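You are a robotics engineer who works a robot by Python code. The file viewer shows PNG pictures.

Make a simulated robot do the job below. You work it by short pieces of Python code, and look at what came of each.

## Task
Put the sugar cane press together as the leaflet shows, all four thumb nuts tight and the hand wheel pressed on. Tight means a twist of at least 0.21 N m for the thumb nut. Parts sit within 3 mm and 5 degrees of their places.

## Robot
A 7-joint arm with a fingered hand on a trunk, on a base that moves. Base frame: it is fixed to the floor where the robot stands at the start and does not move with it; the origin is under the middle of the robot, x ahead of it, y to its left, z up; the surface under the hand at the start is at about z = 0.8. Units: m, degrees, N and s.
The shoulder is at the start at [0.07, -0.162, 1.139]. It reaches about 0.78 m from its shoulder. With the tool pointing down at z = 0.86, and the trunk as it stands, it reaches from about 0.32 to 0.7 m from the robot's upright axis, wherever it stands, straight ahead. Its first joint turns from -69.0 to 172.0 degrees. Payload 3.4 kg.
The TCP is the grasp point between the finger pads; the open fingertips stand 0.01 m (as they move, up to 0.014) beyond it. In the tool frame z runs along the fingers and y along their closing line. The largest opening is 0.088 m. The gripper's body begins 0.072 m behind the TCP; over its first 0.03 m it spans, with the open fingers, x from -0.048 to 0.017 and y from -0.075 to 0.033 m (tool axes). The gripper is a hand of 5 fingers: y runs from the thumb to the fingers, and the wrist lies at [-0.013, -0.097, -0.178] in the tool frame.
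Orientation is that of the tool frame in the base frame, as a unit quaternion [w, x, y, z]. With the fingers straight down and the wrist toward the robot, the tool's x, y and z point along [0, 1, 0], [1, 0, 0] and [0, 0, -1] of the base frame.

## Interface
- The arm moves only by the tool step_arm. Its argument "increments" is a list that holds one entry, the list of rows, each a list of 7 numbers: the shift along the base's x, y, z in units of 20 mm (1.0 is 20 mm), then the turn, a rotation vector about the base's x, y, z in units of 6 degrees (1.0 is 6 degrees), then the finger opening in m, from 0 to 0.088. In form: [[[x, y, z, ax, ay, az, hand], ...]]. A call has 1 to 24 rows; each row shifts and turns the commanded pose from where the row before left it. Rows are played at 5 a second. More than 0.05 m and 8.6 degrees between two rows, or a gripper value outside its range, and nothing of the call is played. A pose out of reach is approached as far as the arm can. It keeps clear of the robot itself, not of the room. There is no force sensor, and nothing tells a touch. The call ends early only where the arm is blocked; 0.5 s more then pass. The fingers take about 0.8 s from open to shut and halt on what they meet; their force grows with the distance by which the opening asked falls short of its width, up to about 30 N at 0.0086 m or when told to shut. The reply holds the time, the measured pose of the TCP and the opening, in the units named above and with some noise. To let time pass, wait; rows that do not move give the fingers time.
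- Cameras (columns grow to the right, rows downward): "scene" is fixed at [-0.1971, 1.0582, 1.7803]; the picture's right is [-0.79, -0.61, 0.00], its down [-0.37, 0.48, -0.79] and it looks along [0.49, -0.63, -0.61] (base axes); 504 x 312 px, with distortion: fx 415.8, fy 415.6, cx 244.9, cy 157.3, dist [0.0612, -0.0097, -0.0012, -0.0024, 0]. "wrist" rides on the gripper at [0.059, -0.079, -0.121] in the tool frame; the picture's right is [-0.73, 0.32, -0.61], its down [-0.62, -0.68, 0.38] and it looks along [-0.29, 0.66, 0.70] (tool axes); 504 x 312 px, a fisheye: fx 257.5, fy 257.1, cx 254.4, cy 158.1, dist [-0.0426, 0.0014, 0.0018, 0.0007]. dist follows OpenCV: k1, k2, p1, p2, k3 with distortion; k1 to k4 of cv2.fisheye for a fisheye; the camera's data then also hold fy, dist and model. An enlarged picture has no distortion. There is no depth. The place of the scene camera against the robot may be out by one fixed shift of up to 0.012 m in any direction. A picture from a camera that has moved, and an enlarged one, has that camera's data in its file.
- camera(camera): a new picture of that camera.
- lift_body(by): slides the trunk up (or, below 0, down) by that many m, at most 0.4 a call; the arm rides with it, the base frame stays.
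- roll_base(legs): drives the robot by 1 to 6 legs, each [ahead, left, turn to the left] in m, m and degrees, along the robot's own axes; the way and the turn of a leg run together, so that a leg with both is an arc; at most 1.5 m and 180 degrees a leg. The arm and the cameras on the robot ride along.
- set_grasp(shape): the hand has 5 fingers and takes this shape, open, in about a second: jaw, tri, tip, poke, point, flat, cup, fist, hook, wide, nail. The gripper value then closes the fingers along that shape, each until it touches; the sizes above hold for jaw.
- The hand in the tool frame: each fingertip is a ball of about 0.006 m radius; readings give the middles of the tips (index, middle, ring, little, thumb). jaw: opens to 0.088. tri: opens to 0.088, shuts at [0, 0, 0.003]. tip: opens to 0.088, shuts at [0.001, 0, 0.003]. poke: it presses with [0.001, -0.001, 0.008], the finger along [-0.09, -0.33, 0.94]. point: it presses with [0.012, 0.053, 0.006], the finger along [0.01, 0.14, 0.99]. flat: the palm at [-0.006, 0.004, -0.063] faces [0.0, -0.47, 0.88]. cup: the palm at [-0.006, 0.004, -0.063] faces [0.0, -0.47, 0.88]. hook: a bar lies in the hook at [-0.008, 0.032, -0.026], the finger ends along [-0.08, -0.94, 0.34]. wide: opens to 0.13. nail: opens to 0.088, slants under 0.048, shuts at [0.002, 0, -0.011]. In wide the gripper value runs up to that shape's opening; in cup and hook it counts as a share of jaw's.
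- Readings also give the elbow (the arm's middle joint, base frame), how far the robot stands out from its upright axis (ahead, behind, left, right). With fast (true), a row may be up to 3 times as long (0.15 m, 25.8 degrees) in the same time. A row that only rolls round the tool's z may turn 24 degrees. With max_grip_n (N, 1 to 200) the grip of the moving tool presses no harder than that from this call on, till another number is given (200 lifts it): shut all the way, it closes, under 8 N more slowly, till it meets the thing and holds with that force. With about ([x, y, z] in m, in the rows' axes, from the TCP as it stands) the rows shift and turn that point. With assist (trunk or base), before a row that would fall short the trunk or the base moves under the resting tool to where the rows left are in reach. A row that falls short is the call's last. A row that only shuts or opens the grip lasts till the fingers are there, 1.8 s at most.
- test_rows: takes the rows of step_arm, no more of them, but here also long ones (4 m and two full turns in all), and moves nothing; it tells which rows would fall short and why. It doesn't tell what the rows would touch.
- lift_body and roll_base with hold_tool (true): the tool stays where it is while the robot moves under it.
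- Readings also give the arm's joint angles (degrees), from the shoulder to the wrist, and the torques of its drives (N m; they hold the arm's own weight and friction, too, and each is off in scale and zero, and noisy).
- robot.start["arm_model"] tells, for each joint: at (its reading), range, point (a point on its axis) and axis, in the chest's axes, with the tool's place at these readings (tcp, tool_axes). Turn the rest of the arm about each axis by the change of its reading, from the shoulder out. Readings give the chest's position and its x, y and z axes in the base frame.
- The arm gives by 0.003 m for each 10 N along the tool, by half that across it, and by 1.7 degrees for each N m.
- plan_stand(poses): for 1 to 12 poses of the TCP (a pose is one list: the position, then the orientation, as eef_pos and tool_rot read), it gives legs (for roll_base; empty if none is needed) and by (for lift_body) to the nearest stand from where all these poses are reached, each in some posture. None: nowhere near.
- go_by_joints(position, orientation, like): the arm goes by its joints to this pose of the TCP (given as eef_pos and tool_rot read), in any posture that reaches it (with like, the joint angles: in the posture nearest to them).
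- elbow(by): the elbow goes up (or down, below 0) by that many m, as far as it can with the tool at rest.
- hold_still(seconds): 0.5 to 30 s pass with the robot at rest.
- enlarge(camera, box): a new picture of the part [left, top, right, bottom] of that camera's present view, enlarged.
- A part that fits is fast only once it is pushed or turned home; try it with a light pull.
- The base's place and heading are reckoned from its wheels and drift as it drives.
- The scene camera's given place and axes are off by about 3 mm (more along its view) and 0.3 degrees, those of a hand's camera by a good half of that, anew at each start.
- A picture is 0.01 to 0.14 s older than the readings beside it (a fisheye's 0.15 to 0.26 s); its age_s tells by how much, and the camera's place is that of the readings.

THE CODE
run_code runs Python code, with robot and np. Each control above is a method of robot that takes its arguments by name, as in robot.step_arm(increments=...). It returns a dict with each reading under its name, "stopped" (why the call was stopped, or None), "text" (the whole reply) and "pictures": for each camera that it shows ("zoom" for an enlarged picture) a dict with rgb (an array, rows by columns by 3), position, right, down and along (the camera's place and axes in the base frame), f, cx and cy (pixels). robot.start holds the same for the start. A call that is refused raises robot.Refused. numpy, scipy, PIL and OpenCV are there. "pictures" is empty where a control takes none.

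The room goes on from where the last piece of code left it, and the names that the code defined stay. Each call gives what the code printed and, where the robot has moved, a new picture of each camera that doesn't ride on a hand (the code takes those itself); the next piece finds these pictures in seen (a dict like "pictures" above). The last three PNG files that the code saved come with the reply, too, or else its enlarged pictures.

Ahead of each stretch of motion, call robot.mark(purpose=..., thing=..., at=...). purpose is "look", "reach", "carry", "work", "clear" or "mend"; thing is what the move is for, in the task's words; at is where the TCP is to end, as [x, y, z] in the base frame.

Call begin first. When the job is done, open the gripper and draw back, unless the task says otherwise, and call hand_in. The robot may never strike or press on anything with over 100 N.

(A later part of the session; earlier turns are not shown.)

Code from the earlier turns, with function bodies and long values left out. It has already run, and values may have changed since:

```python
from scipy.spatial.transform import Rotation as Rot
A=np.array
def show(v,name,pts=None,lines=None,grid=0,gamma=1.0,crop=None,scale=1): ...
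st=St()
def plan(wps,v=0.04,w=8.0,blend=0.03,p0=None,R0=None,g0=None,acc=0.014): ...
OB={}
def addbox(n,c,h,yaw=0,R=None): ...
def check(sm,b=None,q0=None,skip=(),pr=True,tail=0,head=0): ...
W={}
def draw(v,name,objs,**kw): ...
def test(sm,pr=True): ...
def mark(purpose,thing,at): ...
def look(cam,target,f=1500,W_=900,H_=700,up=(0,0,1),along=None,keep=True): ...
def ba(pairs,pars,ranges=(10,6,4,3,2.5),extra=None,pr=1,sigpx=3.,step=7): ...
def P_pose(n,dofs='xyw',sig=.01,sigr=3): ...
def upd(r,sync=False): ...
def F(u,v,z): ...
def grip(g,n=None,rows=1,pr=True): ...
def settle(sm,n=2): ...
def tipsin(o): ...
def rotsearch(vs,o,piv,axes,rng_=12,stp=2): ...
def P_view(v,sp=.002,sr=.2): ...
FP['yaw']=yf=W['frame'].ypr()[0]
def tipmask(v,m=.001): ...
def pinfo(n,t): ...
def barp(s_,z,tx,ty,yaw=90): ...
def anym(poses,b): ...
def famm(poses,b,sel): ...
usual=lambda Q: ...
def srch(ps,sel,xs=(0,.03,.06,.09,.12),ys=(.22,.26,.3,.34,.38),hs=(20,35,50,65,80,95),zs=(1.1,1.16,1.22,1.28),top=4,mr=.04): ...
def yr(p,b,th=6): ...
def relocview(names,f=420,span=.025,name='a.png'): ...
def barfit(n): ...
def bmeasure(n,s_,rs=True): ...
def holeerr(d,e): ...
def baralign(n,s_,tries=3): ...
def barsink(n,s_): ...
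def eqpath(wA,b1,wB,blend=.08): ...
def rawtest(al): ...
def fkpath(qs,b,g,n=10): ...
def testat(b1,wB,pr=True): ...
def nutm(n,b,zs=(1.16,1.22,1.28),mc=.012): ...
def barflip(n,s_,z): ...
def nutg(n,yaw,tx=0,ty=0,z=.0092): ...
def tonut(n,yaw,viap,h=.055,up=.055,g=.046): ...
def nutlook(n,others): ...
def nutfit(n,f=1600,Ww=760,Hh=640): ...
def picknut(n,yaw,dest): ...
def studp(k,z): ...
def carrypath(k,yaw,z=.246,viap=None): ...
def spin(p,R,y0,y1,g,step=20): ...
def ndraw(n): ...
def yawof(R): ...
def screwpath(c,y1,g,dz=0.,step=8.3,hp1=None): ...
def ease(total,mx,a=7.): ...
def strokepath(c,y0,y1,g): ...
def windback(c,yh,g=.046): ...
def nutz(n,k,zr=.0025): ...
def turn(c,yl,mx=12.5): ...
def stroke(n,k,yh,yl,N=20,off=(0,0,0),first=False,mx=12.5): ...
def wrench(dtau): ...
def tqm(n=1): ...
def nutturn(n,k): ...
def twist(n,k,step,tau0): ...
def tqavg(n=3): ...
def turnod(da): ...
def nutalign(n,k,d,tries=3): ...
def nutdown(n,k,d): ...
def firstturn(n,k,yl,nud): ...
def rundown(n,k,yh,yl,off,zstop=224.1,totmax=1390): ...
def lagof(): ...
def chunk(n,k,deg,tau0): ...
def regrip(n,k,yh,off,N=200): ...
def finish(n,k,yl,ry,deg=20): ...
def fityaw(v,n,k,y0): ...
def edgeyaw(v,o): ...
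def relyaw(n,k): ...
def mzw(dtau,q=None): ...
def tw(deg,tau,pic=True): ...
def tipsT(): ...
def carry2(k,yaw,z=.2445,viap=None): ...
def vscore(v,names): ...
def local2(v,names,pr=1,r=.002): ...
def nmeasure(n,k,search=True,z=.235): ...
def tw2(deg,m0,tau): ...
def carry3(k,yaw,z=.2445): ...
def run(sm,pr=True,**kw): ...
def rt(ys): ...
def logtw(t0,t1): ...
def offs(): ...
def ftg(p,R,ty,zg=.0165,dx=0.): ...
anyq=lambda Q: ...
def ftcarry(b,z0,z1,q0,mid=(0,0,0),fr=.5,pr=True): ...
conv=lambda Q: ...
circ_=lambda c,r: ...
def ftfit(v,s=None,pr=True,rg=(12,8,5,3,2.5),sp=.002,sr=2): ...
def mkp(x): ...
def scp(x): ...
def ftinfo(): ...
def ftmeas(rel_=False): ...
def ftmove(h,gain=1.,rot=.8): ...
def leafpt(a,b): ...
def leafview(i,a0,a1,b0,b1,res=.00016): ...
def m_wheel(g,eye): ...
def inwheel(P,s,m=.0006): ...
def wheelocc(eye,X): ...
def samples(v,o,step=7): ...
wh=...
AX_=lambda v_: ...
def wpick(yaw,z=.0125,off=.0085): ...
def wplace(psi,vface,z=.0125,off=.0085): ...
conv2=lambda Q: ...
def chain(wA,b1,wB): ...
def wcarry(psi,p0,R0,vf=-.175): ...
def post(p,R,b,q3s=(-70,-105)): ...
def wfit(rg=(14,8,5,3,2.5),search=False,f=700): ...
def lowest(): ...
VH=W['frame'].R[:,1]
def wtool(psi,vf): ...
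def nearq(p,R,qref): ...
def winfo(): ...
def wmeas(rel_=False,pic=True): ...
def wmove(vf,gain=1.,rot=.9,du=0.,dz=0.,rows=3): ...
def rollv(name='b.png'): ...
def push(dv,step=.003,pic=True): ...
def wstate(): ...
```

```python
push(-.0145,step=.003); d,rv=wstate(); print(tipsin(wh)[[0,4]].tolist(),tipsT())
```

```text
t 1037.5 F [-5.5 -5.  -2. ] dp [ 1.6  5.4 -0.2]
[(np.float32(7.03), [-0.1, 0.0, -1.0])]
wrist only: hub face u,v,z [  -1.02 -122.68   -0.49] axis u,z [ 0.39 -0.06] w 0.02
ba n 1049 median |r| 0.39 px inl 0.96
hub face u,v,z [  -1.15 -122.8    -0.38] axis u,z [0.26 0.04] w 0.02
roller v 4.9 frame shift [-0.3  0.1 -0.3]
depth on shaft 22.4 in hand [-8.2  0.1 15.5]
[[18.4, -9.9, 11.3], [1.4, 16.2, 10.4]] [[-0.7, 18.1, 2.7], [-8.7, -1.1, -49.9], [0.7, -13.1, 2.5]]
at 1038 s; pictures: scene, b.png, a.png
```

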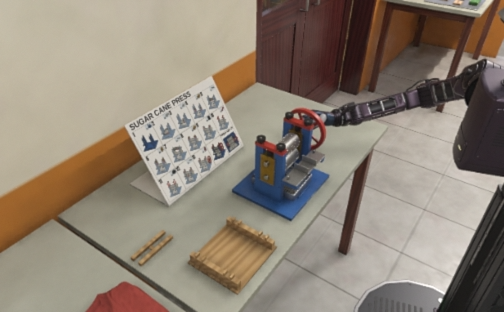

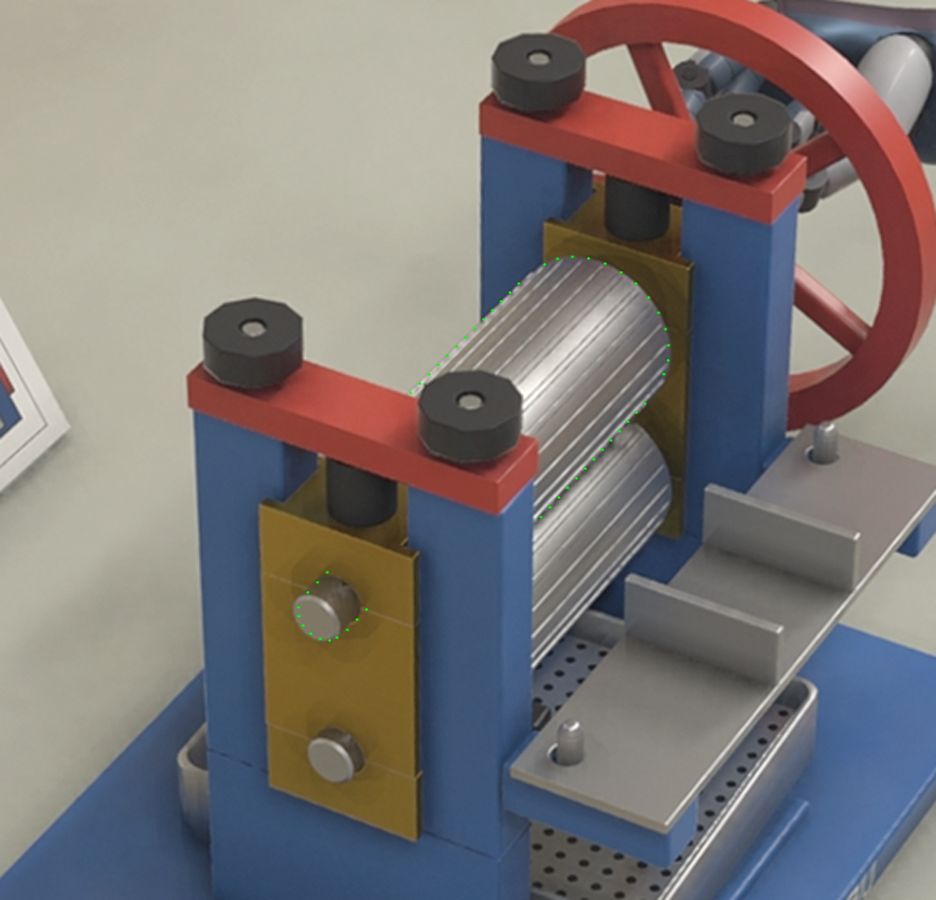

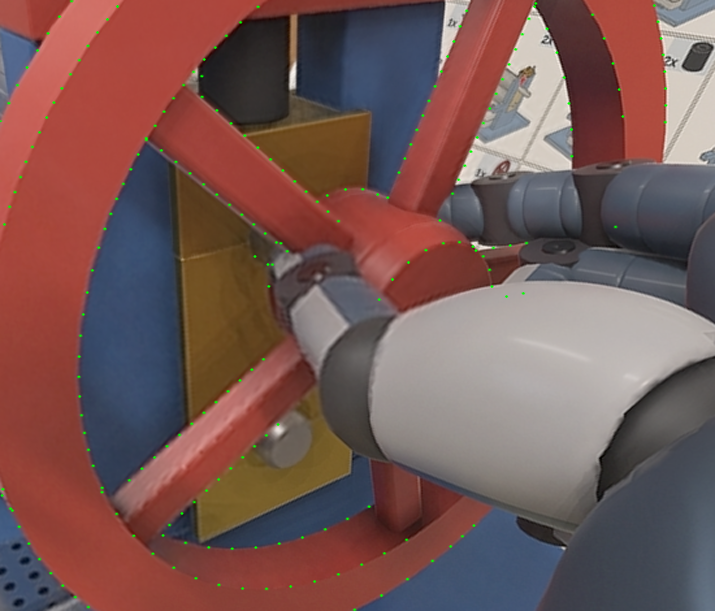

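```python
run([(st.p+W['frame'].R@[.0008,-.001,0],st.R,0.)],pr=False); push(-.002,step=.001); rv=rollv()
if rv>2.5: push(-.002,step=.001); rv=rollv()
print(tipsT(),st.r['gripper_width'])
```

```text
t 1039.2 F [-0.5 -3.7 -0.9] dp [ 1.3  2.8 -0.7]
roller v -0.0 frame shift [-0.3  0.1 -0.4]
[[-0.4, 16.8, 2.8], [-8.7, -1.1, -49.9], [1.4, -14.0, 1.6]] 0.02
at 1039 s; pictures: scene, b.png
```

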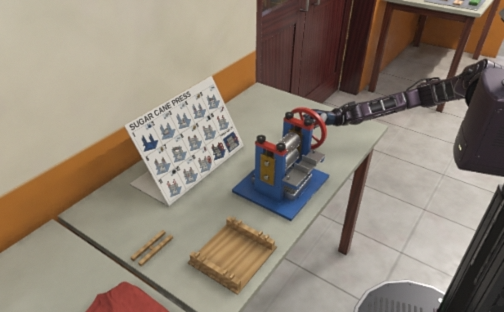

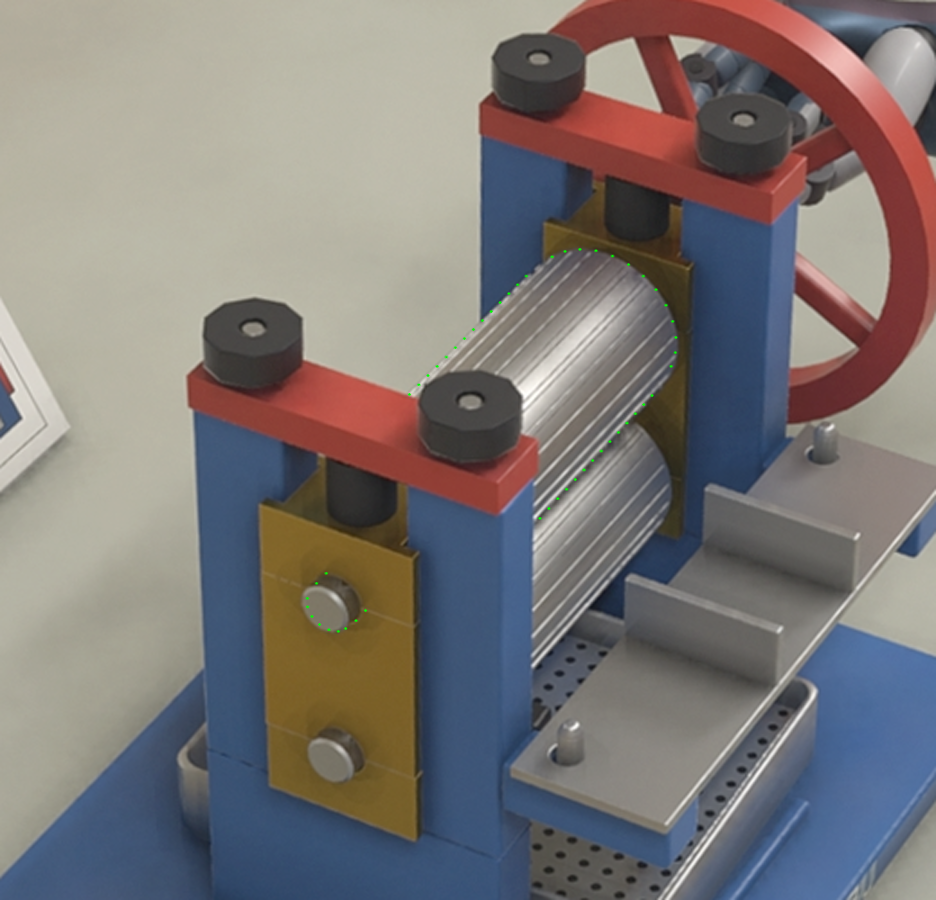

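```python
d,a=wmeas(pic=False); print('depth',d[1]-rv+150.1)
mark('clear','hand wheel',st.p-VH*.12+[-.04,0,.06]); grip(.058,pr=False); upd(robot.hold_still(seconds=.5)); st.hn=None; st.held=np.zeros((0,4))
v=look('wrist',AX_(-.135)+[-.025,0,0],f=620,W_=1000,H_=950,keep=False); tipmask(v); local2(v,['frame','BAR1','FT'],pr=1,r=.0012); rotsearch([v],wh,wh.p.copy(),[wh.R[:,2]],12,2); ba([(v,wh)],P_pose('wheel','xyzrpw',.002,1.5),ranges=(8,4,3,2.5),step=6); winfo(); print(tipsin(wh)[[0,4]].tolist()); rollv(None); draw(v,'a.png',[wh],gamma=.8,step=10)
```

```text
[(np.float32(7.04), [-1.0, -0.1, -0.9])]
wrist only: hub face u,v,z [  -1.08 -127.45   -0.46] axis u,z [ 0.4 -0.1] w 0.02
ba n 1059 median |r| 0.39 px inl 0.95
hub face u,v,z [  -1.22 -127.58   -0.33] axis u,z [0.26 0.01] w 0.02
depth 22.519122470646238
[(np.float32(7.13), [0.2, 1.3, -1.0])]
turned (np.float64(-2.0),)
ba n 723 median |r| 0.35 px inl 0.95
hub face u,v,z [  -0.95 -127.77   -0.44] axis u,z [ 0.41 -0.09] w 0.058
[[30.5, -22.1, 14.2], [-11.6, 33.5, 13.7]]
roller v -0.2 frame shift [-0.2  0.1 -0.3]
at 1042 s; pictures: scene, a.png
```

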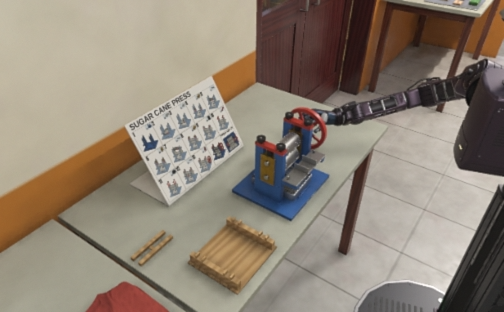

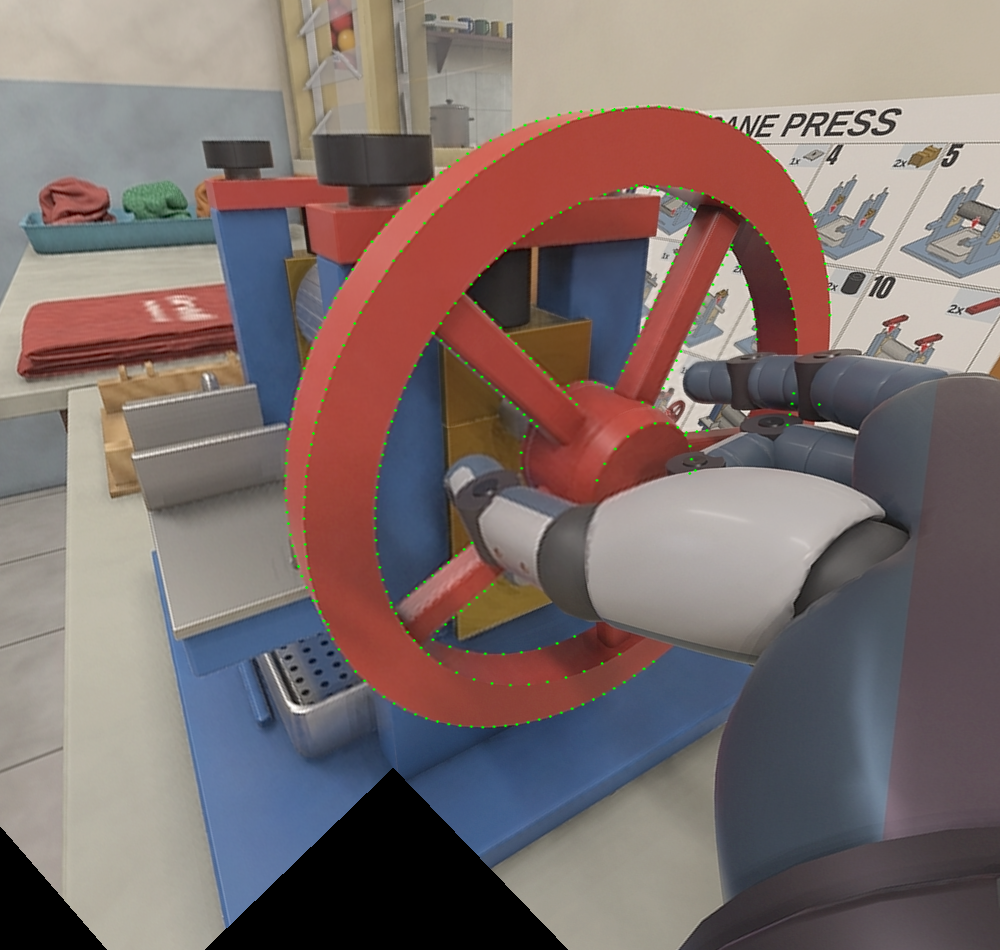

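```python
OB.pop('wheel',None); addbox('wheel',AX_(-.142),[.08,.014,.08],yf)
pe=st.p-VH*.14+[-.07,0,.05]; Re=Rot.from_rotvec([-10,0,-8],degrees=True).as_matrix()@st.R
sm=plan([(st.p-VH*.05,None,.058,.02),(pe,Re,.085)],blend=.025,v=.035); check(sm,head=4); assert test(sm)
mark('clear','hand wheel',pe); run(settle(sm,3))
v=look('wrist',F(-.01,-.05,.12),f=900,W_=1000,H_=900); tipmask(v); show(v,'a.png',gamma=.8)
s=look('scene',F(-.01,0,.12),f=2300,W_=720,H_=680,keep=False); show(s,'b.png',gamma=.8,scale=1.35)
print({k_:(np.round((o_.p-F(0,0,0))@W['frame'].R*1000,1).tolist()) for k_,o_ in W.items()})
```

```text
rows 8 margin 30.9 end q [-35  64  16 108  -8  14 139] clear [(0.069, 'wheel', 20, 4), (0.092, 'wheel', 20, 5), (0.11, 'wheel', 20, 6)]
test(8 rows): every row is in reach
t 1044.6 p [ 0.3222 -0.1802  1.023 ] dp [ 0.1  1.6 -0.8] dr [-0.1 -0.1 -0.1] w 0.0801 q [-43  74  14 109  43  16  92] el [ 0.03 -0.47  1.17] base [-0.2   -0.045 20.67   1.242] 
{'frame': [0.0, 0.0, 0.0], 'LB1': [0.0, -85.1, 79.0], 'LB2': [-0.0, 85.1, 79.0], 'TB1': [-0.2, 85.5, 162.8], 'TB2': [-0.3, -85.3, 162.8], 'MB1': [-0.0, 85.1, 103.8], 'MB2': [0.0, -85.1, 103.8], 'FT': [-84.1, -0.0, 116.9], 'BAR1': [0.0, -85.1, 210.0], 'BAR2': [-0.0, 85.1, 210.0], 'nutA': [-36.0, -85.1, 223.2], 'nutB': [36.0, 85.1, 223.0], 'nutC': [-36.0, 85.1, 223.1], 'nutD': [36.0, -85.1, 223.2], 'buf1': [-0.2, 85.5, 187.8], 'buf2': [-0.3, -85.3, 187.8], 'tray': [-0.3, 1.5, 12.5], 'sieve': [0.2, 0.1, 18.8], 'R1': [0.0, 0.0, 104.0], 'R2': [-0.0, -0.2, 162.5], 'rack': [-49.4, 350.2, 0.0], 'wheel': [-1.0, -127.8, 162.1]}
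at 1045 s; pictures: scene, a.png, b.png
```

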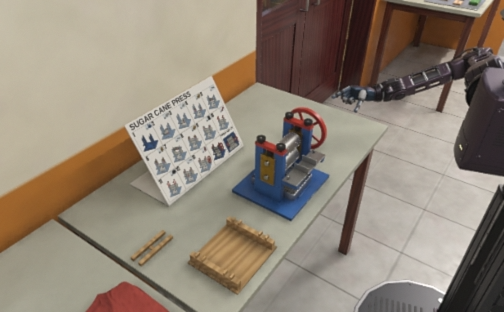

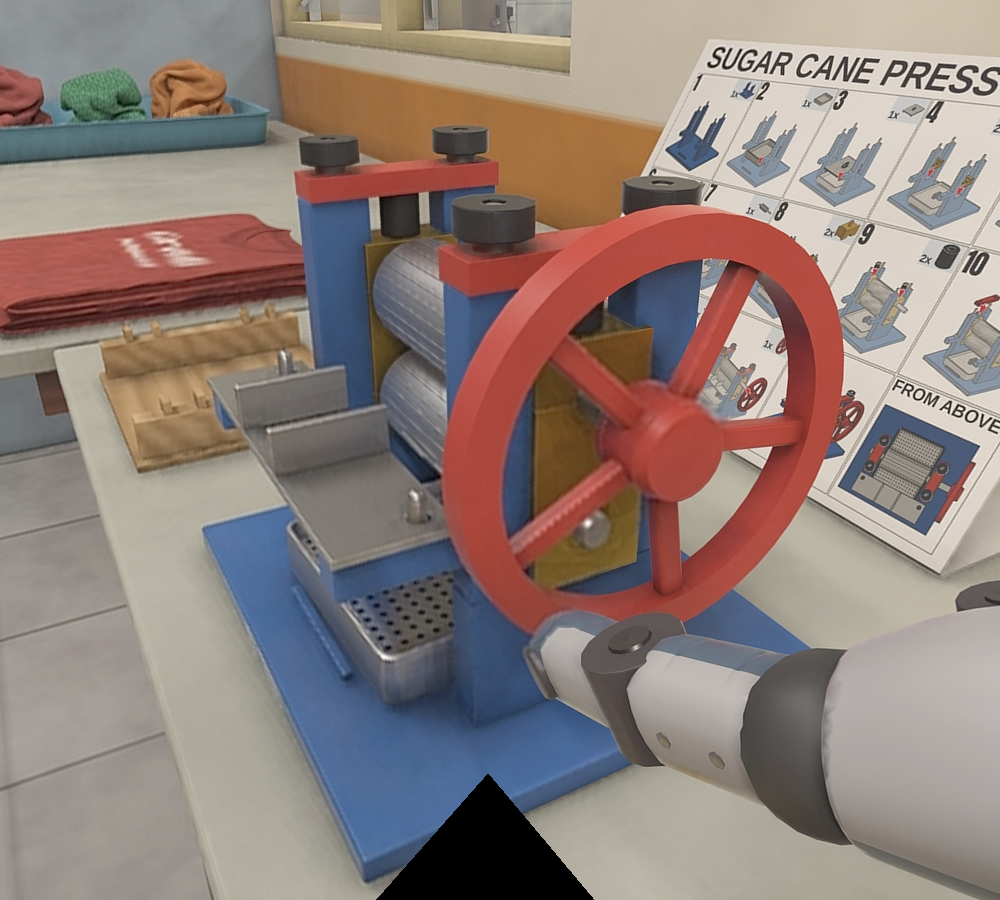

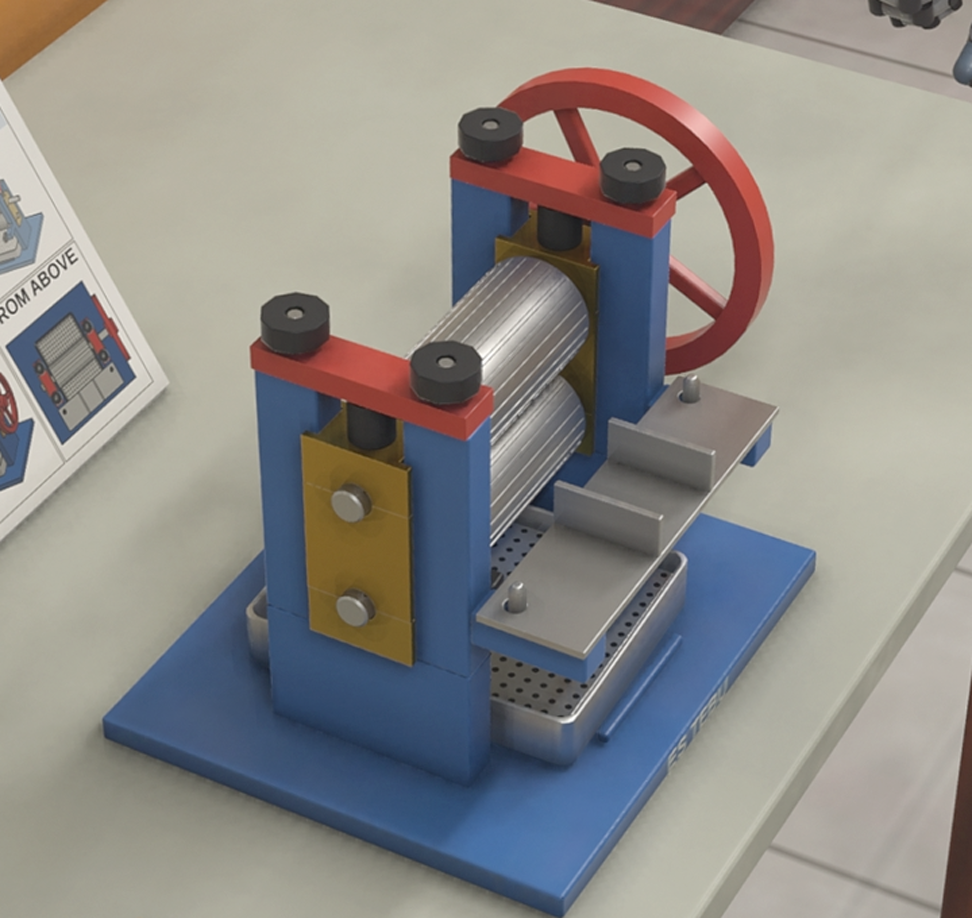

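```python
upd(robot.hold_still(seconds=2)); v=look('wrist',F(-.01,-.03,.12),f=1000,W_=1100,H_=1000); tipmask(v); local2(v,['frame','FT','BAR1','BAR2'],pr=1,r=.0012)
s=look('scene',F(-.01,0,.12),f=2400,W_=760,H_=720,keep=False); ba([(s,W['frame'])],P_view(s,.001,.05),ranges=(5,3,2.5),pr=1); print((s['nudge'][:3]*1000).round(1))
Rf=W['frame'].R
for nm in ['tray','sieve','LB1','LB2','MB1','MB2','TB1','TB2','buf1','buf2','BAR1','BAR2','R1','R2','FT','wheel','nutA','nutB','nutC','nutD']:
    o_=W[nm]; p0,R0=o_.p.copy(),o_.R.copy()
    try:
        if nm.startswith('nut'): rotsearch([s,v],o_,o_.p.copy(),[A([0,0,1.])],18,6); R0=o_.R.copy()
        dat,rr,off=ba([(s,o_),(v,o_)],P_pose(nm,'xyzrpw',.0015,1.5),ranges=(5,3,2.5),step=4,pr=0)
        print(nm,((o_.p-F(0,0,0))@Rf*1000).round(1),'d',((o_.p-p0)@Rf*1000).round(1),Rot.from_matrix(o_.R@R0.T).as_rotvec(degrees=True).round(1),len(rr),'%.2f'%np.median(np.abs(rr)))
    except Exception as e: print(nm,'not seen',type(e).__name__)
    o_.p,o_.R=p0,R0
draw(s,'b.png',[W[k_] for k_ in W if k_ not in('frame','rack')],gamma=.7,step=6,scale=1.3)
s2_=look('scene',A([.55,.4,.85]),f=800,W_=900,H_=620,keep=False); c,h,Rr=OB['leaflet']; draw(s2_,'a.png',[W['rack']],gamma=.9,step=6)
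```

```text
[(np.float32(7.03), [-0.1, 0.7, -0.0])]
ba n 498 median |r| 0.38 px inl 0.97
[ 0.2  0.  -0. ]
tray [ 0.2  1.2 13.1] d [ 0.5 -0.2  0.6] [ 0.2 -1.1 -0.1] 149 0.37
sieve [ 0.  -0.1 19. ] d [-0.2 -0.2  0.3] [-0.1 -0.4  0.2] 91 0.39
LB1 [  0.3 -85.7  79.4] d [ 0.3 -0.6  0.4] [ 0.1 -0.1 -0.1] 95 0.48
LB2 [ 0.4 85.3 79.1] d [0.4 0.2 0.1] [-0.2 -0.1 -0.1] 77 0.29
MB1 [  0.2  86.1 104.4] d [0.2 1.  0.6] [ 0.   0.2 -0.2] 164 0.37
MB2 [ -0.1 -85.4 103.8] d [-0.1 -0.3 -0. ] [-0.1 -0.4 -0.4] 140 0.84
TB1 [  0.3  85.2 162.8] d [ 0.4 -0.3 -0.1] [ 0.1  0.  -0.8] 162 0.45
TB2 [ -0.3 -85.3 163.1] d [-0.  -0.   0.3] [-0.2  0.1 -0.3] 145 0.49
buf1 [ -0.2  86.  187.9] d [-0.   0.5  0.1] [-0.  -0.1 -0. ] 57 0.49
buf2 [ -0.6 -84.6 187.6] d [-0.3  0.7 -0.2] [ 0.1 -0.1  0. ] 39 0.50
BAR1 [ -0.5 -86.  210.2] d [-0.5 -0.9  0.2] [ 0.3 -0.1  0. ] 253 0.33
BAR2 [  0.3  84.3 210.2] d [ 0.3 -0.8  0.2] [ 0.5 -0.1 -0.2] 319 0.30
R1 [  0.1   0.3 104.8] d [0.1 0.3 0.8] [ 0.   0.  -0.2] 107 0.18
R2 [ -0.2   0.4 162.7] d [-0.2  0.6  0.2] [-0.   0.  -0.3] 146 0.41
FT [-83.1  -0.  117.3] d [ 1.  -0.   0.4] [ 0.  -0.3 -0.1] 653 0.42
wheel [  -1.3 -127.9  162. ] d [-0.4 -0.1 -0. ] [0.1 0.2 0.1] 1412 0.46
turned (np.float64(-6.0),)
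nutA [-36.2 -85.2 223.1] d [-0.2 -0.1 -0.1] [ 0.1 -0.   0. ] 125 0.44
turned (np.float64(-18.0),)
nutB [ 36.3  84.9 223.2] d [ 0.3 -0.2  0.2] [-0.1  0.1 -0. ] 91 0.42
turned (np.float64(-6.0),)
nutC [-35.6  84.7 223.1] d [ 0.4 -0.4  0. ] [ 0.1 -0.2  0.1] 99 0.45
turned (np.float64(-18.0),)
nutD [ 36.  -85.3 223.1] d [-0.  -0.2 -0. ] [-0.1  0.3 -0. ] 93 0.35
at 1047 s; pictures: scene, b.png, a.png
```

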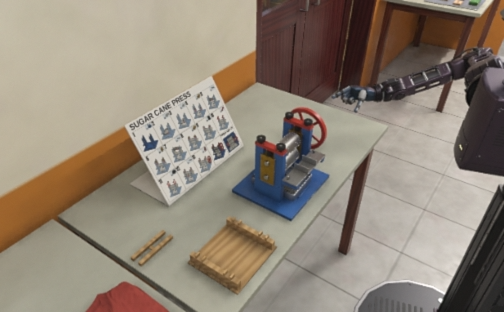

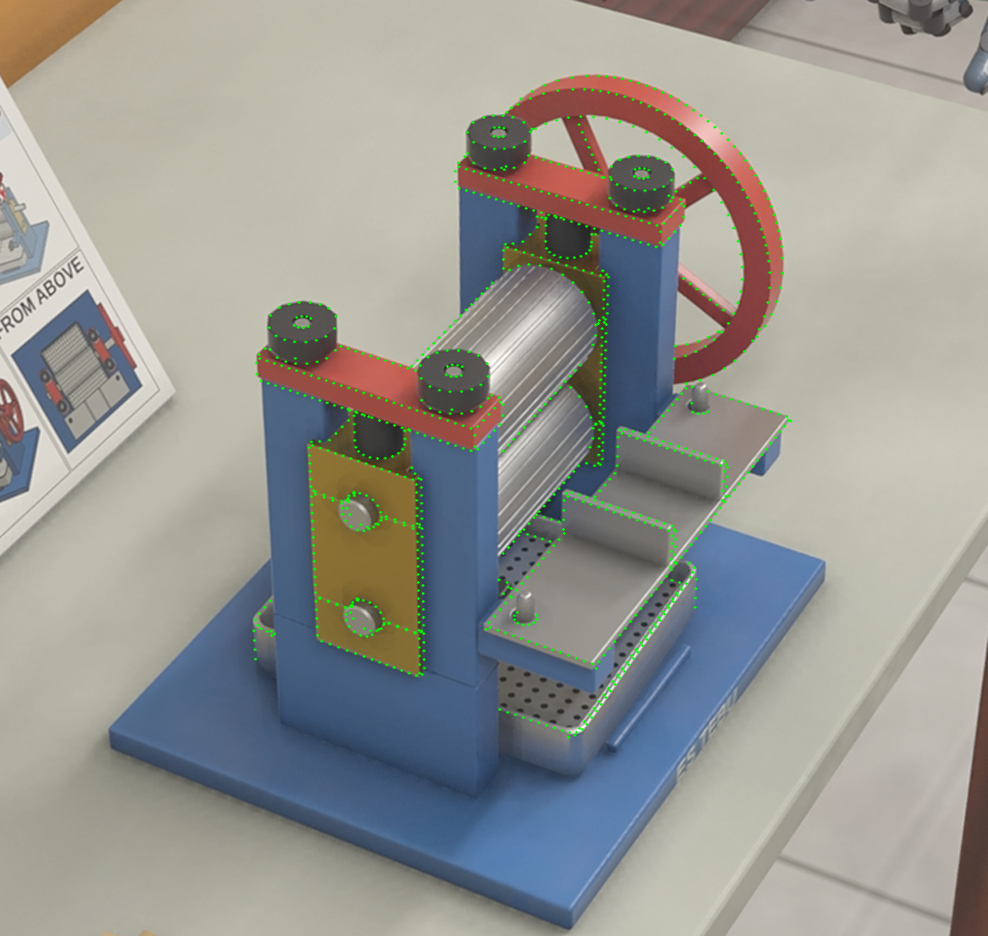

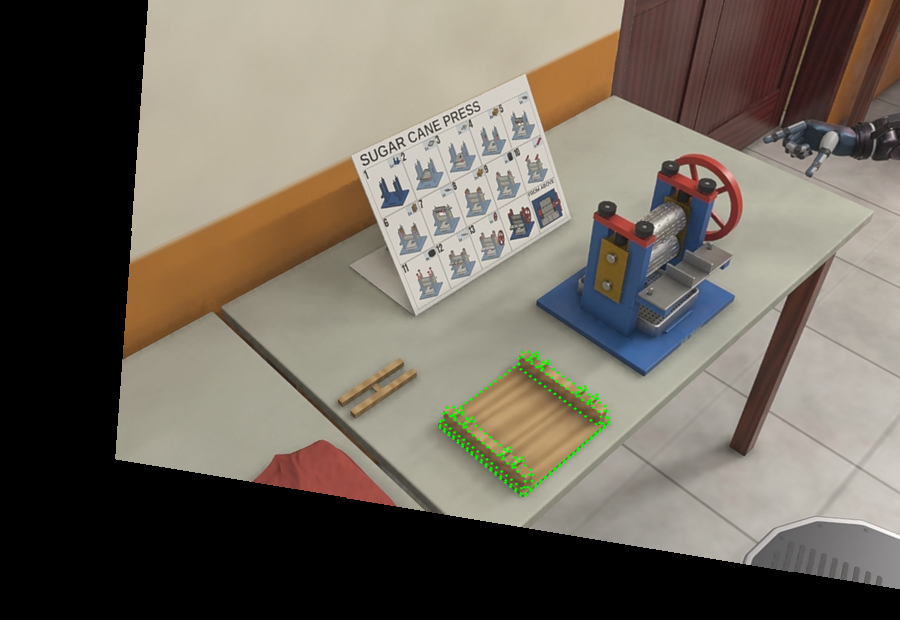

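Request:
hand_in()

```text
Handed in.
```

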